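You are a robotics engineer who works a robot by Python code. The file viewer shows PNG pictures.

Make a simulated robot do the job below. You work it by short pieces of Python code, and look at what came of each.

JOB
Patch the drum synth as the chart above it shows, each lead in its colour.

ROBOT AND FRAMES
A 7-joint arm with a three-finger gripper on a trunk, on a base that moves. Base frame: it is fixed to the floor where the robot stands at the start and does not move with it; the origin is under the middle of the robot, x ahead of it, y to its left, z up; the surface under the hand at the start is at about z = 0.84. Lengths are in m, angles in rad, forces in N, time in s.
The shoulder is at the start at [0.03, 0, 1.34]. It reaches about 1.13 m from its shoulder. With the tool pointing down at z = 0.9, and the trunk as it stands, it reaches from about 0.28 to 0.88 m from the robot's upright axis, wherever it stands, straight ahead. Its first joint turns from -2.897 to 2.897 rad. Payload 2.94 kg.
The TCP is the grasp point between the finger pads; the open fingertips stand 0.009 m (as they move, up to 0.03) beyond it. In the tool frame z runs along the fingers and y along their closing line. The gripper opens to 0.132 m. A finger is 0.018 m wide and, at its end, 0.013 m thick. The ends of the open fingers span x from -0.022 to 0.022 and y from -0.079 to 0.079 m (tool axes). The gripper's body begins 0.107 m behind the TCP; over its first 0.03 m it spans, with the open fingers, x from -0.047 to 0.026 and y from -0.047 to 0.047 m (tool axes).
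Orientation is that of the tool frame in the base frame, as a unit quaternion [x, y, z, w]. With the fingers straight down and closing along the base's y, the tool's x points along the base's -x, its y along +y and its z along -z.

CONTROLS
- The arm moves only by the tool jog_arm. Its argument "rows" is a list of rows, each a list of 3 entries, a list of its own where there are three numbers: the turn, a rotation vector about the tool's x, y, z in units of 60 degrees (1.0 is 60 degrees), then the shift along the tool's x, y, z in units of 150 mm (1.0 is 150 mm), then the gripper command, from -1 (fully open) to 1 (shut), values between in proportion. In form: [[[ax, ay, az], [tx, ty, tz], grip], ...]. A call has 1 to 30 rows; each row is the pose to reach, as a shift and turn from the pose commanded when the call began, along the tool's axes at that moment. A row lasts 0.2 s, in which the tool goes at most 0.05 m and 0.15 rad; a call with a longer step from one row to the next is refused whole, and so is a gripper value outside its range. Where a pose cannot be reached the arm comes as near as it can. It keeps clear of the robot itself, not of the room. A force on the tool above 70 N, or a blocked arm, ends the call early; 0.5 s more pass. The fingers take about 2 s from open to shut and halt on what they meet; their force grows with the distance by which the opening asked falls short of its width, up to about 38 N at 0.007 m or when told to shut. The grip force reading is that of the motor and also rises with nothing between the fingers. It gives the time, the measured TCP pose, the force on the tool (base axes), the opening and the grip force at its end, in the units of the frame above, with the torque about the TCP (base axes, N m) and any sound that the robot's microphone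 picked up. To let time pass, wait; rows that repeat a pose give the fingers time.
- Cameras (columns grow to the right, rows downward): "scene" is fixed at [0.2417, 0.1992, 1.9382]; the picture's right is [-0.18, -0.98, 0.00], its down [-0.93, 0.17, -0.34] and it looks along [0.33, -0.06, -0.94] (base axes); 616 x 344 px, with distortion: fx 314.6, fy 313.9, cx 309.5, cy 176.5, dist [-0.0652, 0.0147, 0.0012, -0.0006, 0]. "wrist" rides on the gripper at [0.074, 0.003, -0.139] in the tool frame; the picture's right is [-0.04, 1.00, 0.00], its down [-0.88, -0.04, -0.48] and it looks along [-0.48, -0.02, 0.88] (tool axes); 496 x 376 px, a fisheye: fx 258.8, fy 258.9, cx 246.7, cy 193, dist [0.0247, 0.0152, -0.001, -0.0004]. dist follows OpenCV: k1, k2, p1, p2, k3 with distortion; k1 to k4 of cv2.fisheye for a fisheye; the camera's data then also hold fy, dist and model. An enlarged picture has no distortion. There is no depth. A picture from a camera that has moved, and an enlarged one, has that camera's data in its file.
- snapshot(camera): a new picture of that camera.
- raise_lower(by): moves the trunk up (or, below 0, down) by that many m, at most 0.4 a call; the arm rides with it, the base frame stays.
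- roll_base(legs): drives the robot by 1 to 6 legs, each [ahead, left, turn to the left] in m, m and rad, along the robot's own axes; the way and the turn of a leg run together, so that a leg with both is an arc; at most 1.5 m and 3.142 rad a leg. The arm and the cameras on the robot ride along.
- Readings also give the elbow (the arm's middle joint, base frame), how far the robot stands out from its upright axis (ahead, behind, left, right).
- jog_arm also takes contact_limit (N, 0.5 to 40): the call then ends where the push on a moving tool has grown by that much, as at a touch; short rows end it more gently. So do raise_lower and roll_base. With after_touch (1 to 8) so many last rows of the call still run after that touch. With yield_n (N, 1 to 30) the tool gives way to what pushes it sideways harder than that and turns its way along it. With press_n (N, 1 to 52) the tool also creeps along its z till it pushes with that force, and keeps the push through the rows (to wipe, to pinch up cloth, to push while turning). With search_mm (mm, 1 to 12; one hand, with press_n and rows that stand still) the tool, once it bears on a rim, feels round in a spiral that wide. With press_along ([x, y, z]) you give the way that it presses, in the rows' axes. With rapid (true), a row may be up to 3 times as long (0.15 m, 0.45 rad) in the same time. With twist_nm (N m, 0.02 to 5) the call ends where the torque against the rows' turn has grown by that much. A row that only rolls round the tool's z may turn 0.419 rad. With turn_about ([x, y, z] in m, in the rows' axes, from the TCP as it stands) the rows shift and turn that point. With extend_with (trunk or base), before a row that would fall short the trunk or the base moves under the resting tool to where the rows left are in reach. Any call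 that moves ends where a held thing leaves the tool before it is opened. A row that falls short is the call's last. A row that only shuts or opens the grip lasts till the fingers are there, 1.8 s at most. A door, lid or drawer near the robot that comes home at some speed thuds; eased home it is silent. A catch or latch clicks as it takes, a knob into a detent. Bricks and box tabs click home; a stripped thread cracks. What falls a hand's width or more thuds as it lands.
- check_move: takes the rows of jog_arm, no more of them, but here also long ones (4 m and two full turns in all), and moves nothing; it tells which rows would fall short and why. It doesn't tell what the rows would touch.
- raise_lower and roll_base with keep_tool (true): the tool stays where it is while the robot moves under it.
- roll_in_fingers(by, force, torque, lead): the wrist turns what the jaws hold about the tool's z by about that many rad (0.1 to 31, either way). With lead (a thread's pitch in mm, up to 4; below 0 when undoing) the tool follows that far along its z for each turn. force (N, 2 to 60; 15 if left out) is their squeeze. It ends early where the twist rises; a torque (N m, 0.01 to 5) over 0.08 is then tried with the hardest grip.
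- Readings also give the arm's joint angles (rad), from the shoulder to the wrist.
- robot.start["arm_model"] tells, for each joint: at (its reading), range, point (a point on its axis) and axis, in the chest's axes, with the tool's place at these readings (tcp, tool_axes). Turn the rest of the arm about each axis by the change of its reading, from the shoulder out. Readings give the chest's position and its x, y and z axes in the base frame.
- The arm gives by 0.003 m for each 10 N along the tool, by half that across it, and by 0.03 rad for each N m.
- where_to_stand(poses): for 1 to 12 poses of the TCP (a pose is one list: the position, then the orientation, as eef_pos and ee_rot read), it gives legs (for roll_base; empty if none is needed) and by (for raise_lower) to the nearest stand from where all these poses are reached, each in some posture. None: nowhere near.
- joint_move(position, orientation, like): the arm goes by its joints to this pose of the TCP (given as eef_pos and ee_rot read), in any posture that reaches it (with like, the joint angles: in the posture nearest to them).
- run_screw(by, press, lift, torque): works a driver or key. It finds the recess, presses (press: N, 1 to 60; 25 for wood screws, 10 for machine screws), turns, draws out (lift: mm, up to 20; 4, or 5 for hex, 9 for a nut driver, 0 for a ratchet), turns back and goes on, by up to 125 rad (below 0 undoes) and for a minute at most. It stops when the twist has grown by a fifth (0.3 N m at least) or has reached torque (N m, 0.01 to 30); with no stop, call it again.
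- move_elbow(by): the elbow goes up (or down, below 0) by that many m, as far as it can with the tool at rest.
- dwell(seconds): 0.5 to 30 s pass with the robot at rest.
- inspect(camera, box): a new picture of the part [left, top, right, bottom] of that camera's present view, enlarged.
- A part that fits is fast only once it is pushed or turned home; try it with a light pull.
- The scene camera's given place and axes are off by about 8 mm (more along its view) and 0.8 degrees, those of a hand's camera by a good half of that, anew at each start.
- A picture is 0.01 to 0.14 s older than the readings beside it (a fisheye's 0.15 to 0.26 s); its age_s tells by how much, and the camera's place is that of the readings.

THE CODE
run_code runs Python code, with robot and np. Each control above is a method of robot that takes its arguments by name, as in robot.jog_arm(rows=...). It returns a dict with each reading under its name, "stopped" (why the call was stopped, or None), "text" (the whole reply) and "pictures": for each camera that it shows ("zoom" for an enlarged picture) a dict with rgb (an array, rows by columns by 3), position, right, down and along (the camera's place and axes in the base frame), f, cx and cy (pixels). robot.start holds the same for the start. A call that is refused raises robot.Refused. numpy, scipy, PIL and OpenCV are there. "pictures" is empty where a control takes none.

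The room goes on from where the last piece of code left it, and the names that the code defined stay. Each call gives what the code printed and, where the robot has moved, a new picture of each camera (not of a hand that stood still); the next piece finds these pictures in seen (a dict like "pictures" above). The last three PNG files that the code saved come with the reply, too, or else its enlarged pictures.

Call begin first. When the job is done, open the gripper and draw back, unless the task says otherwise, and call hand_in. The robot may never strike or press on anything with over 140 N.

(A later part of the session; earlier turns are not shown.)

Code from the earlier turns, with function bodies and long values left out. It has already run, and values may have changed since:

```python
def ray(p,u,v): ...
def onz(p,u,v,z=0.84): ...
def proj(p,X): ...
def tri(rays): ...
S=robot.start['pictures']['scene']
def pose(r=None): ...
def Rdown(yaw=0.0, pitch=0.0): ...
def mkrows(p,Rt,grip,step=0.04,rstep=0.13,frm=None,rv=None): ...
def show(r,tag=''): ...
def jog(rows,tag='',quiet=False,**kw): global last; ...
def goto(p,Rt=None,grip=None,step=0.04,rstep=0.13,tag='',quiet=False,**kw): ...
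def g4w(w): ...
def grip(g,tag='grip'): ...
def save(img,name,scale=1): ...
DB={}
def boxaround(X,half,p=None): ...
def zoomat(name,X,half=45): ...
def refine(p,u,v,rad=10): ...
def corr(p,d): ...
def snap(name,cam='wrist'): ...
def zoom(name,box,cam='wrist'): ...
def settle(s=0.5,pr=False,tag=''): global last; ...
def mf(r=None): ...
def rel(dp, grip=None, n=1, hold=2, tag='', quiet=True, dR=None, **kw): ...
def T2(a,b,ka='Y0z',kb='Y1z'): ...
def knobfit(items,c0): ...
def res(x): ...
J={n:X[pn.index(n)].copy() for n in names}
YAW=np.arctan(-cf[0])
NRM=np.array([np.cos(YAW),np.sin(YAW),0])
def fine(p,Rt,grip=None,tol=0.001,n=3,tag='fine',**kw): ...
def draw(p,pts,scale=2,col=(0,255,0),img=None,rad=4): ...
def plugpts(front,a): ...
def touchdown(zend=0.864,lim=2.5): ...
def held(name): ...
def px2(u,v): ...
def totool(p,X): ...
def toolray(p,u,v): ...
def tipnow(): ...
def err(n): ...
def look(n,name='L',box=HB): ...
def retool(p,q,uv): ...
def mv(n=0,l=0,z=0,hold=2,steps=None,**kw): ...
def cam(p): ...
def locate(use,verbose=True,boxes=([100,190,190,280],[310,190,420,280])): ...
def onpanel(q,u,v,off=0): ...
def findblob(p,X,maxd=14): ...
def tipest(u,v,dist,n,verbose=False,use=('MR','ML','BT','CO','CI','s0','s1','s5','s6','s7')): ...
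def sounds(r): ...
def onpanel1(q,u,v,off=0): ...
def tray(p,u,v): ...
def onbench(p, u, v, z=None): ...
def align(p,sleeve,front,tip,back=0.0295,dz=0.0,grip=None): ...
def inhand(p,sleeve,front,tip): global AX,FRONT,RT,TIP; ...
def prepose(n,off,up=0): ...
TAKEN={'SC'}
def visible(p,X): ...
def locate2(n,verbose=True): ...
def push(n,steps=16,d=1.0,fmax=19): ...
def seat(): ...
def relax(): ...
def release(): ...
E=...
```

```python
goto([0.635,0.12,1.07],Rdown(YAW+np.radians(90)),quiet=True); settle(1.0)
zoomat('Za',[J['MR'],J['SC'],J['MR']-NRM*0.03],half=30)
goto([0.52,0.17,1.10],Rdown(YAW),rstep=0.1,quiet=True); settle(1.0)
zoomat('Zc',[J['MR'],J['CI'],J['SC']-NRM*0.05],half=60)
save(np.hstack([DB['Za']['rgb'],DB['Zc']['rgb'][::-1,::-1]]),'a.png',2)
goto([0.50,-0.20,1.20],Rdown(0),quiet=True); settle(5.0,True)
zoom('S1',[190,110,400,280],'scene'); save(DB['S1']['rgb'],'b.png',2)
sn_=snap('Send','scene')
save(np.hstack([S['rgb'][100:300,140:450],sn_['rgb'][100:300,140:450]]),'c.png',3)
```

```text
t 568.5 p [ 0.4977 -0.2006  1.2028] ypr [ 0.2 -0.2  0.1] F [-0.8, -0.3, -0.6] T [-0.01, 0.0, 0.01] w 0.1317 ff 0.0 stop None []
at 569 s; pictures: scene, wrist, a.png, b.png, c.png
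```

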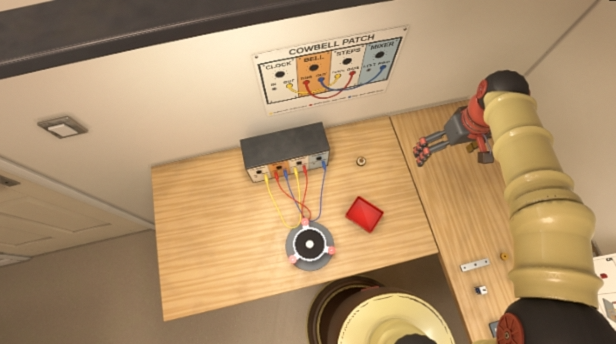

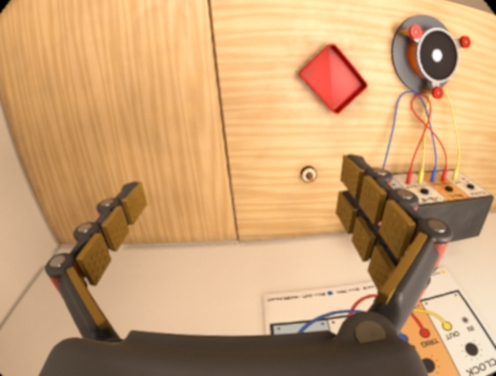

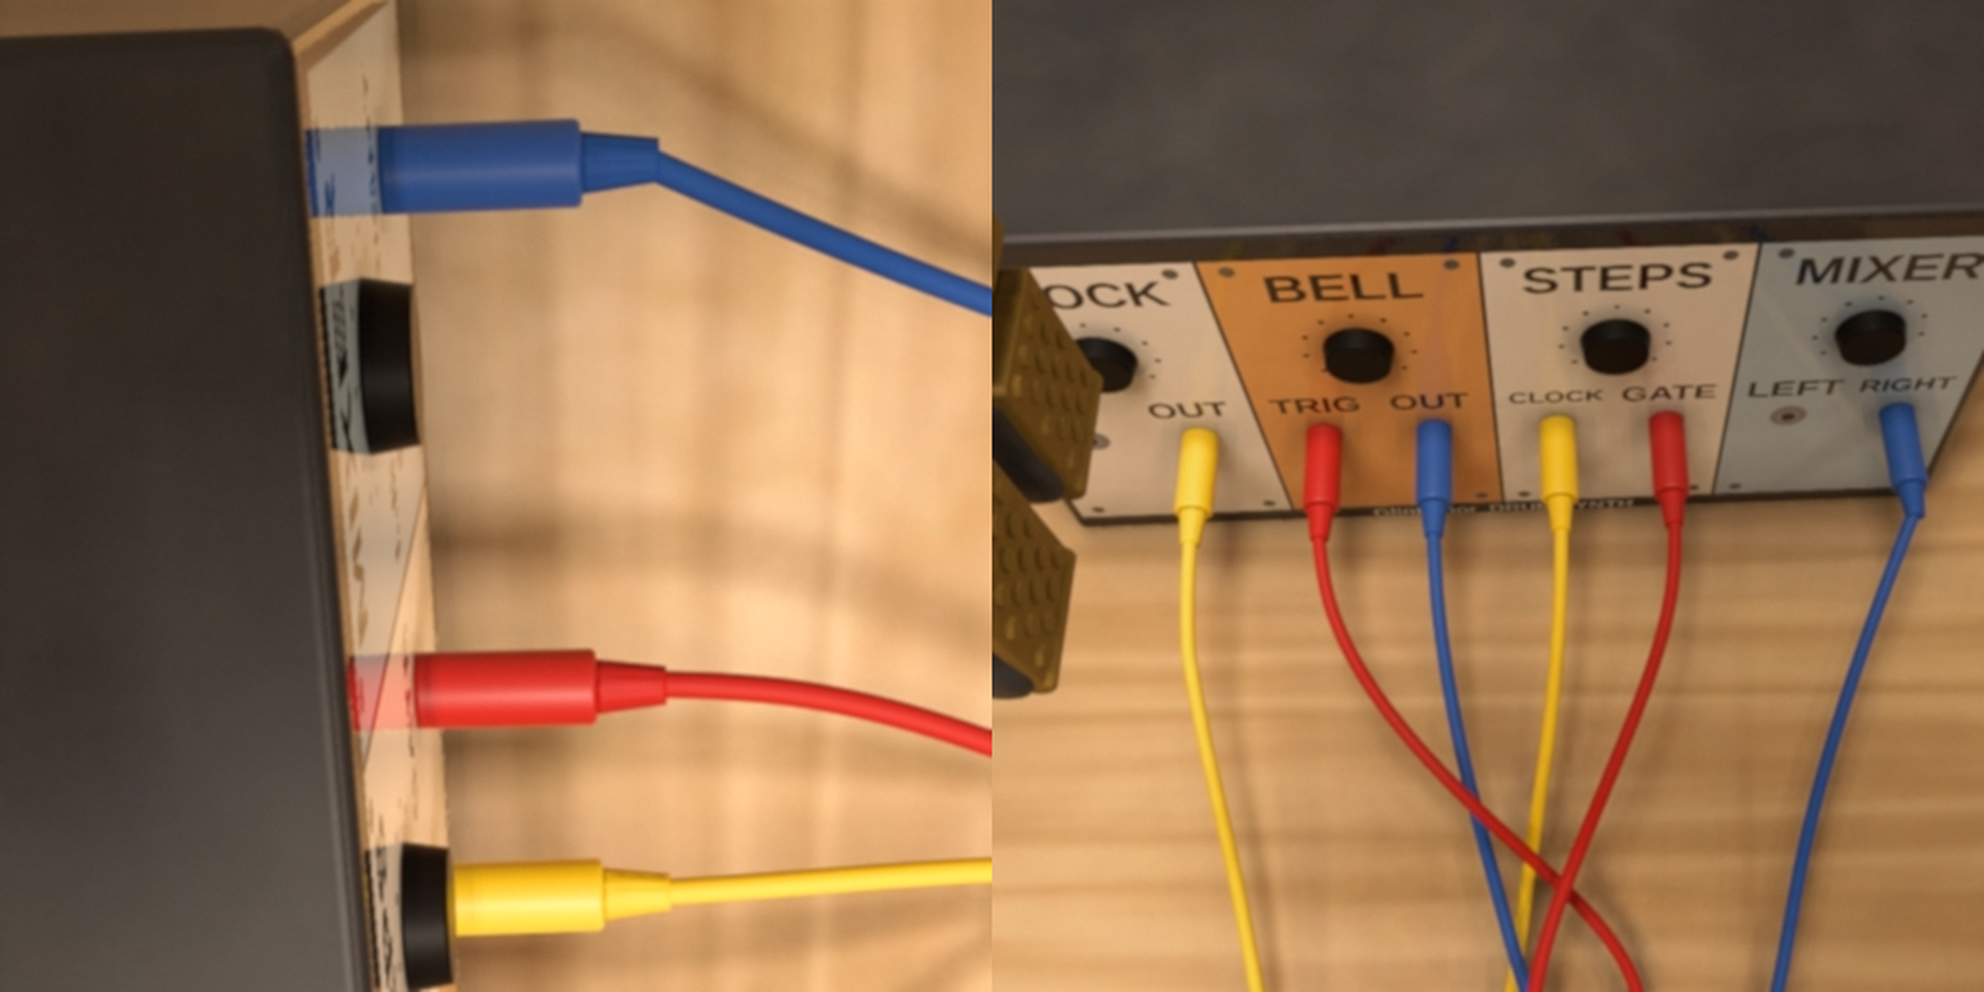

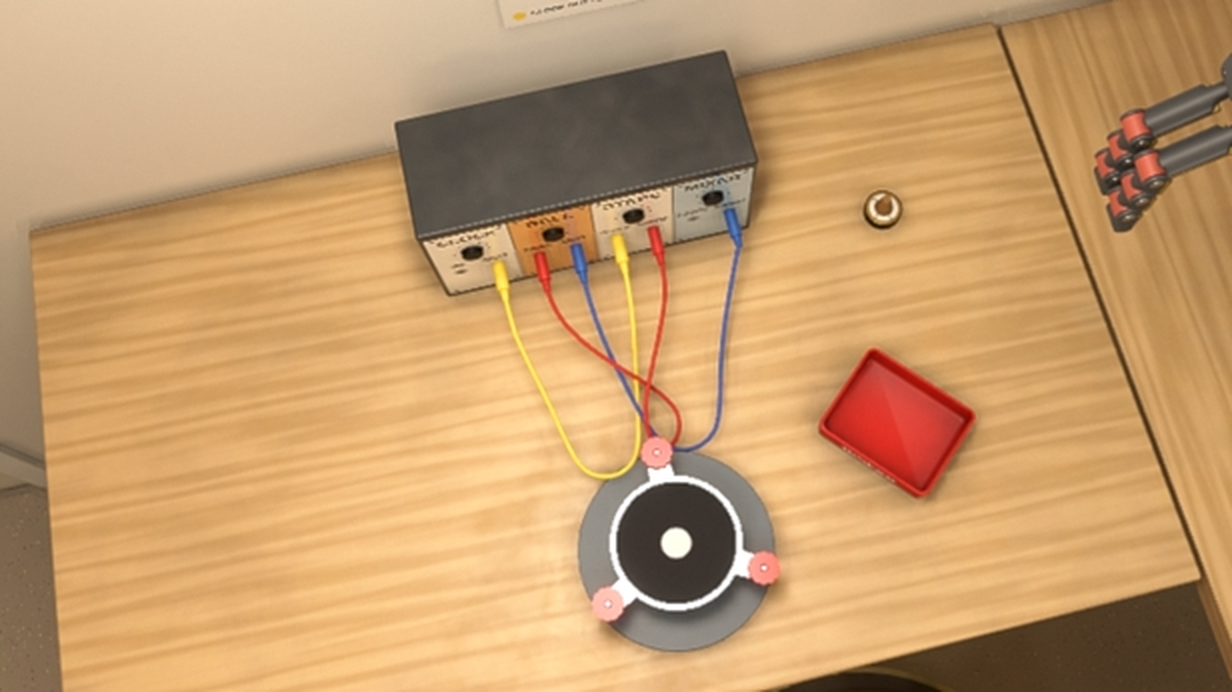

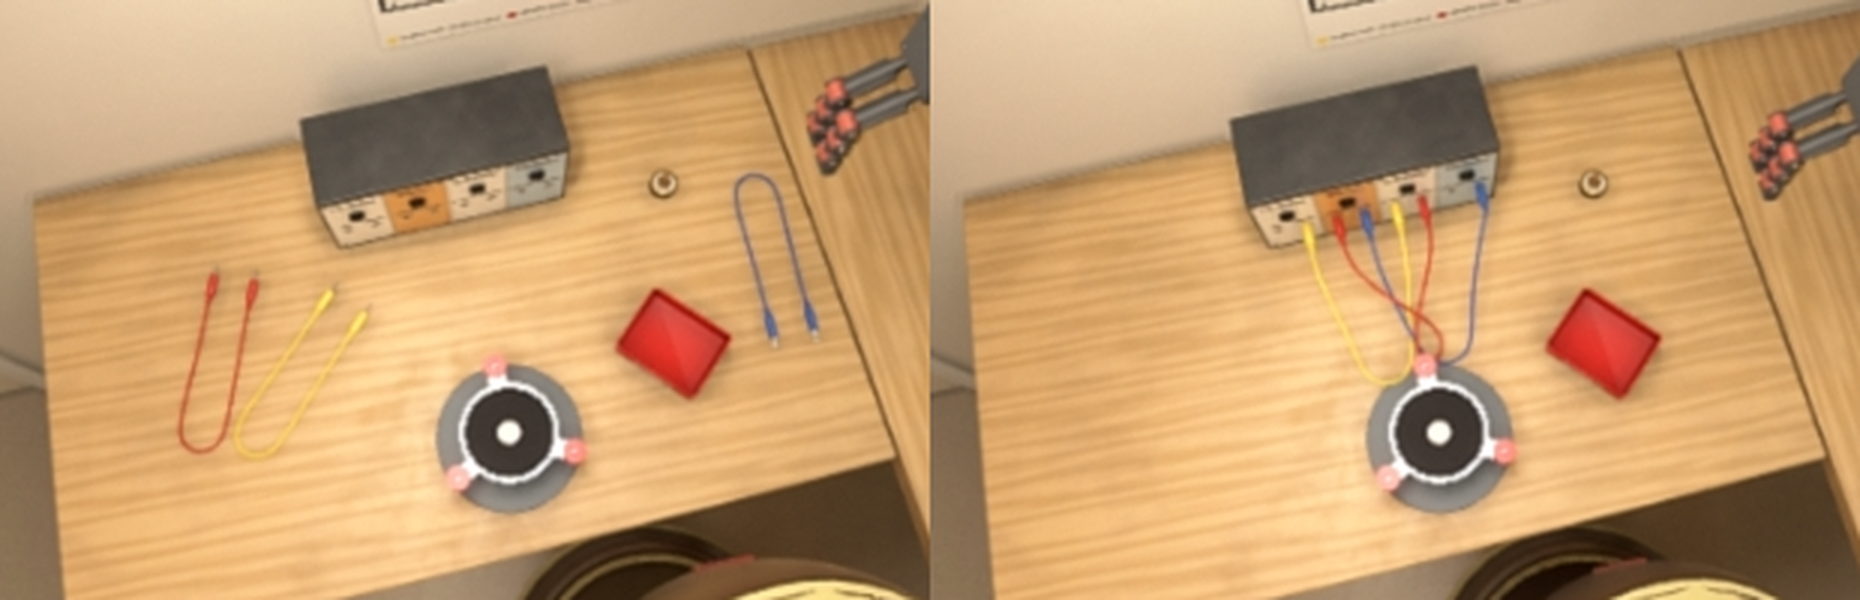

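Request:
hand_in()

```text
Handed in.
```

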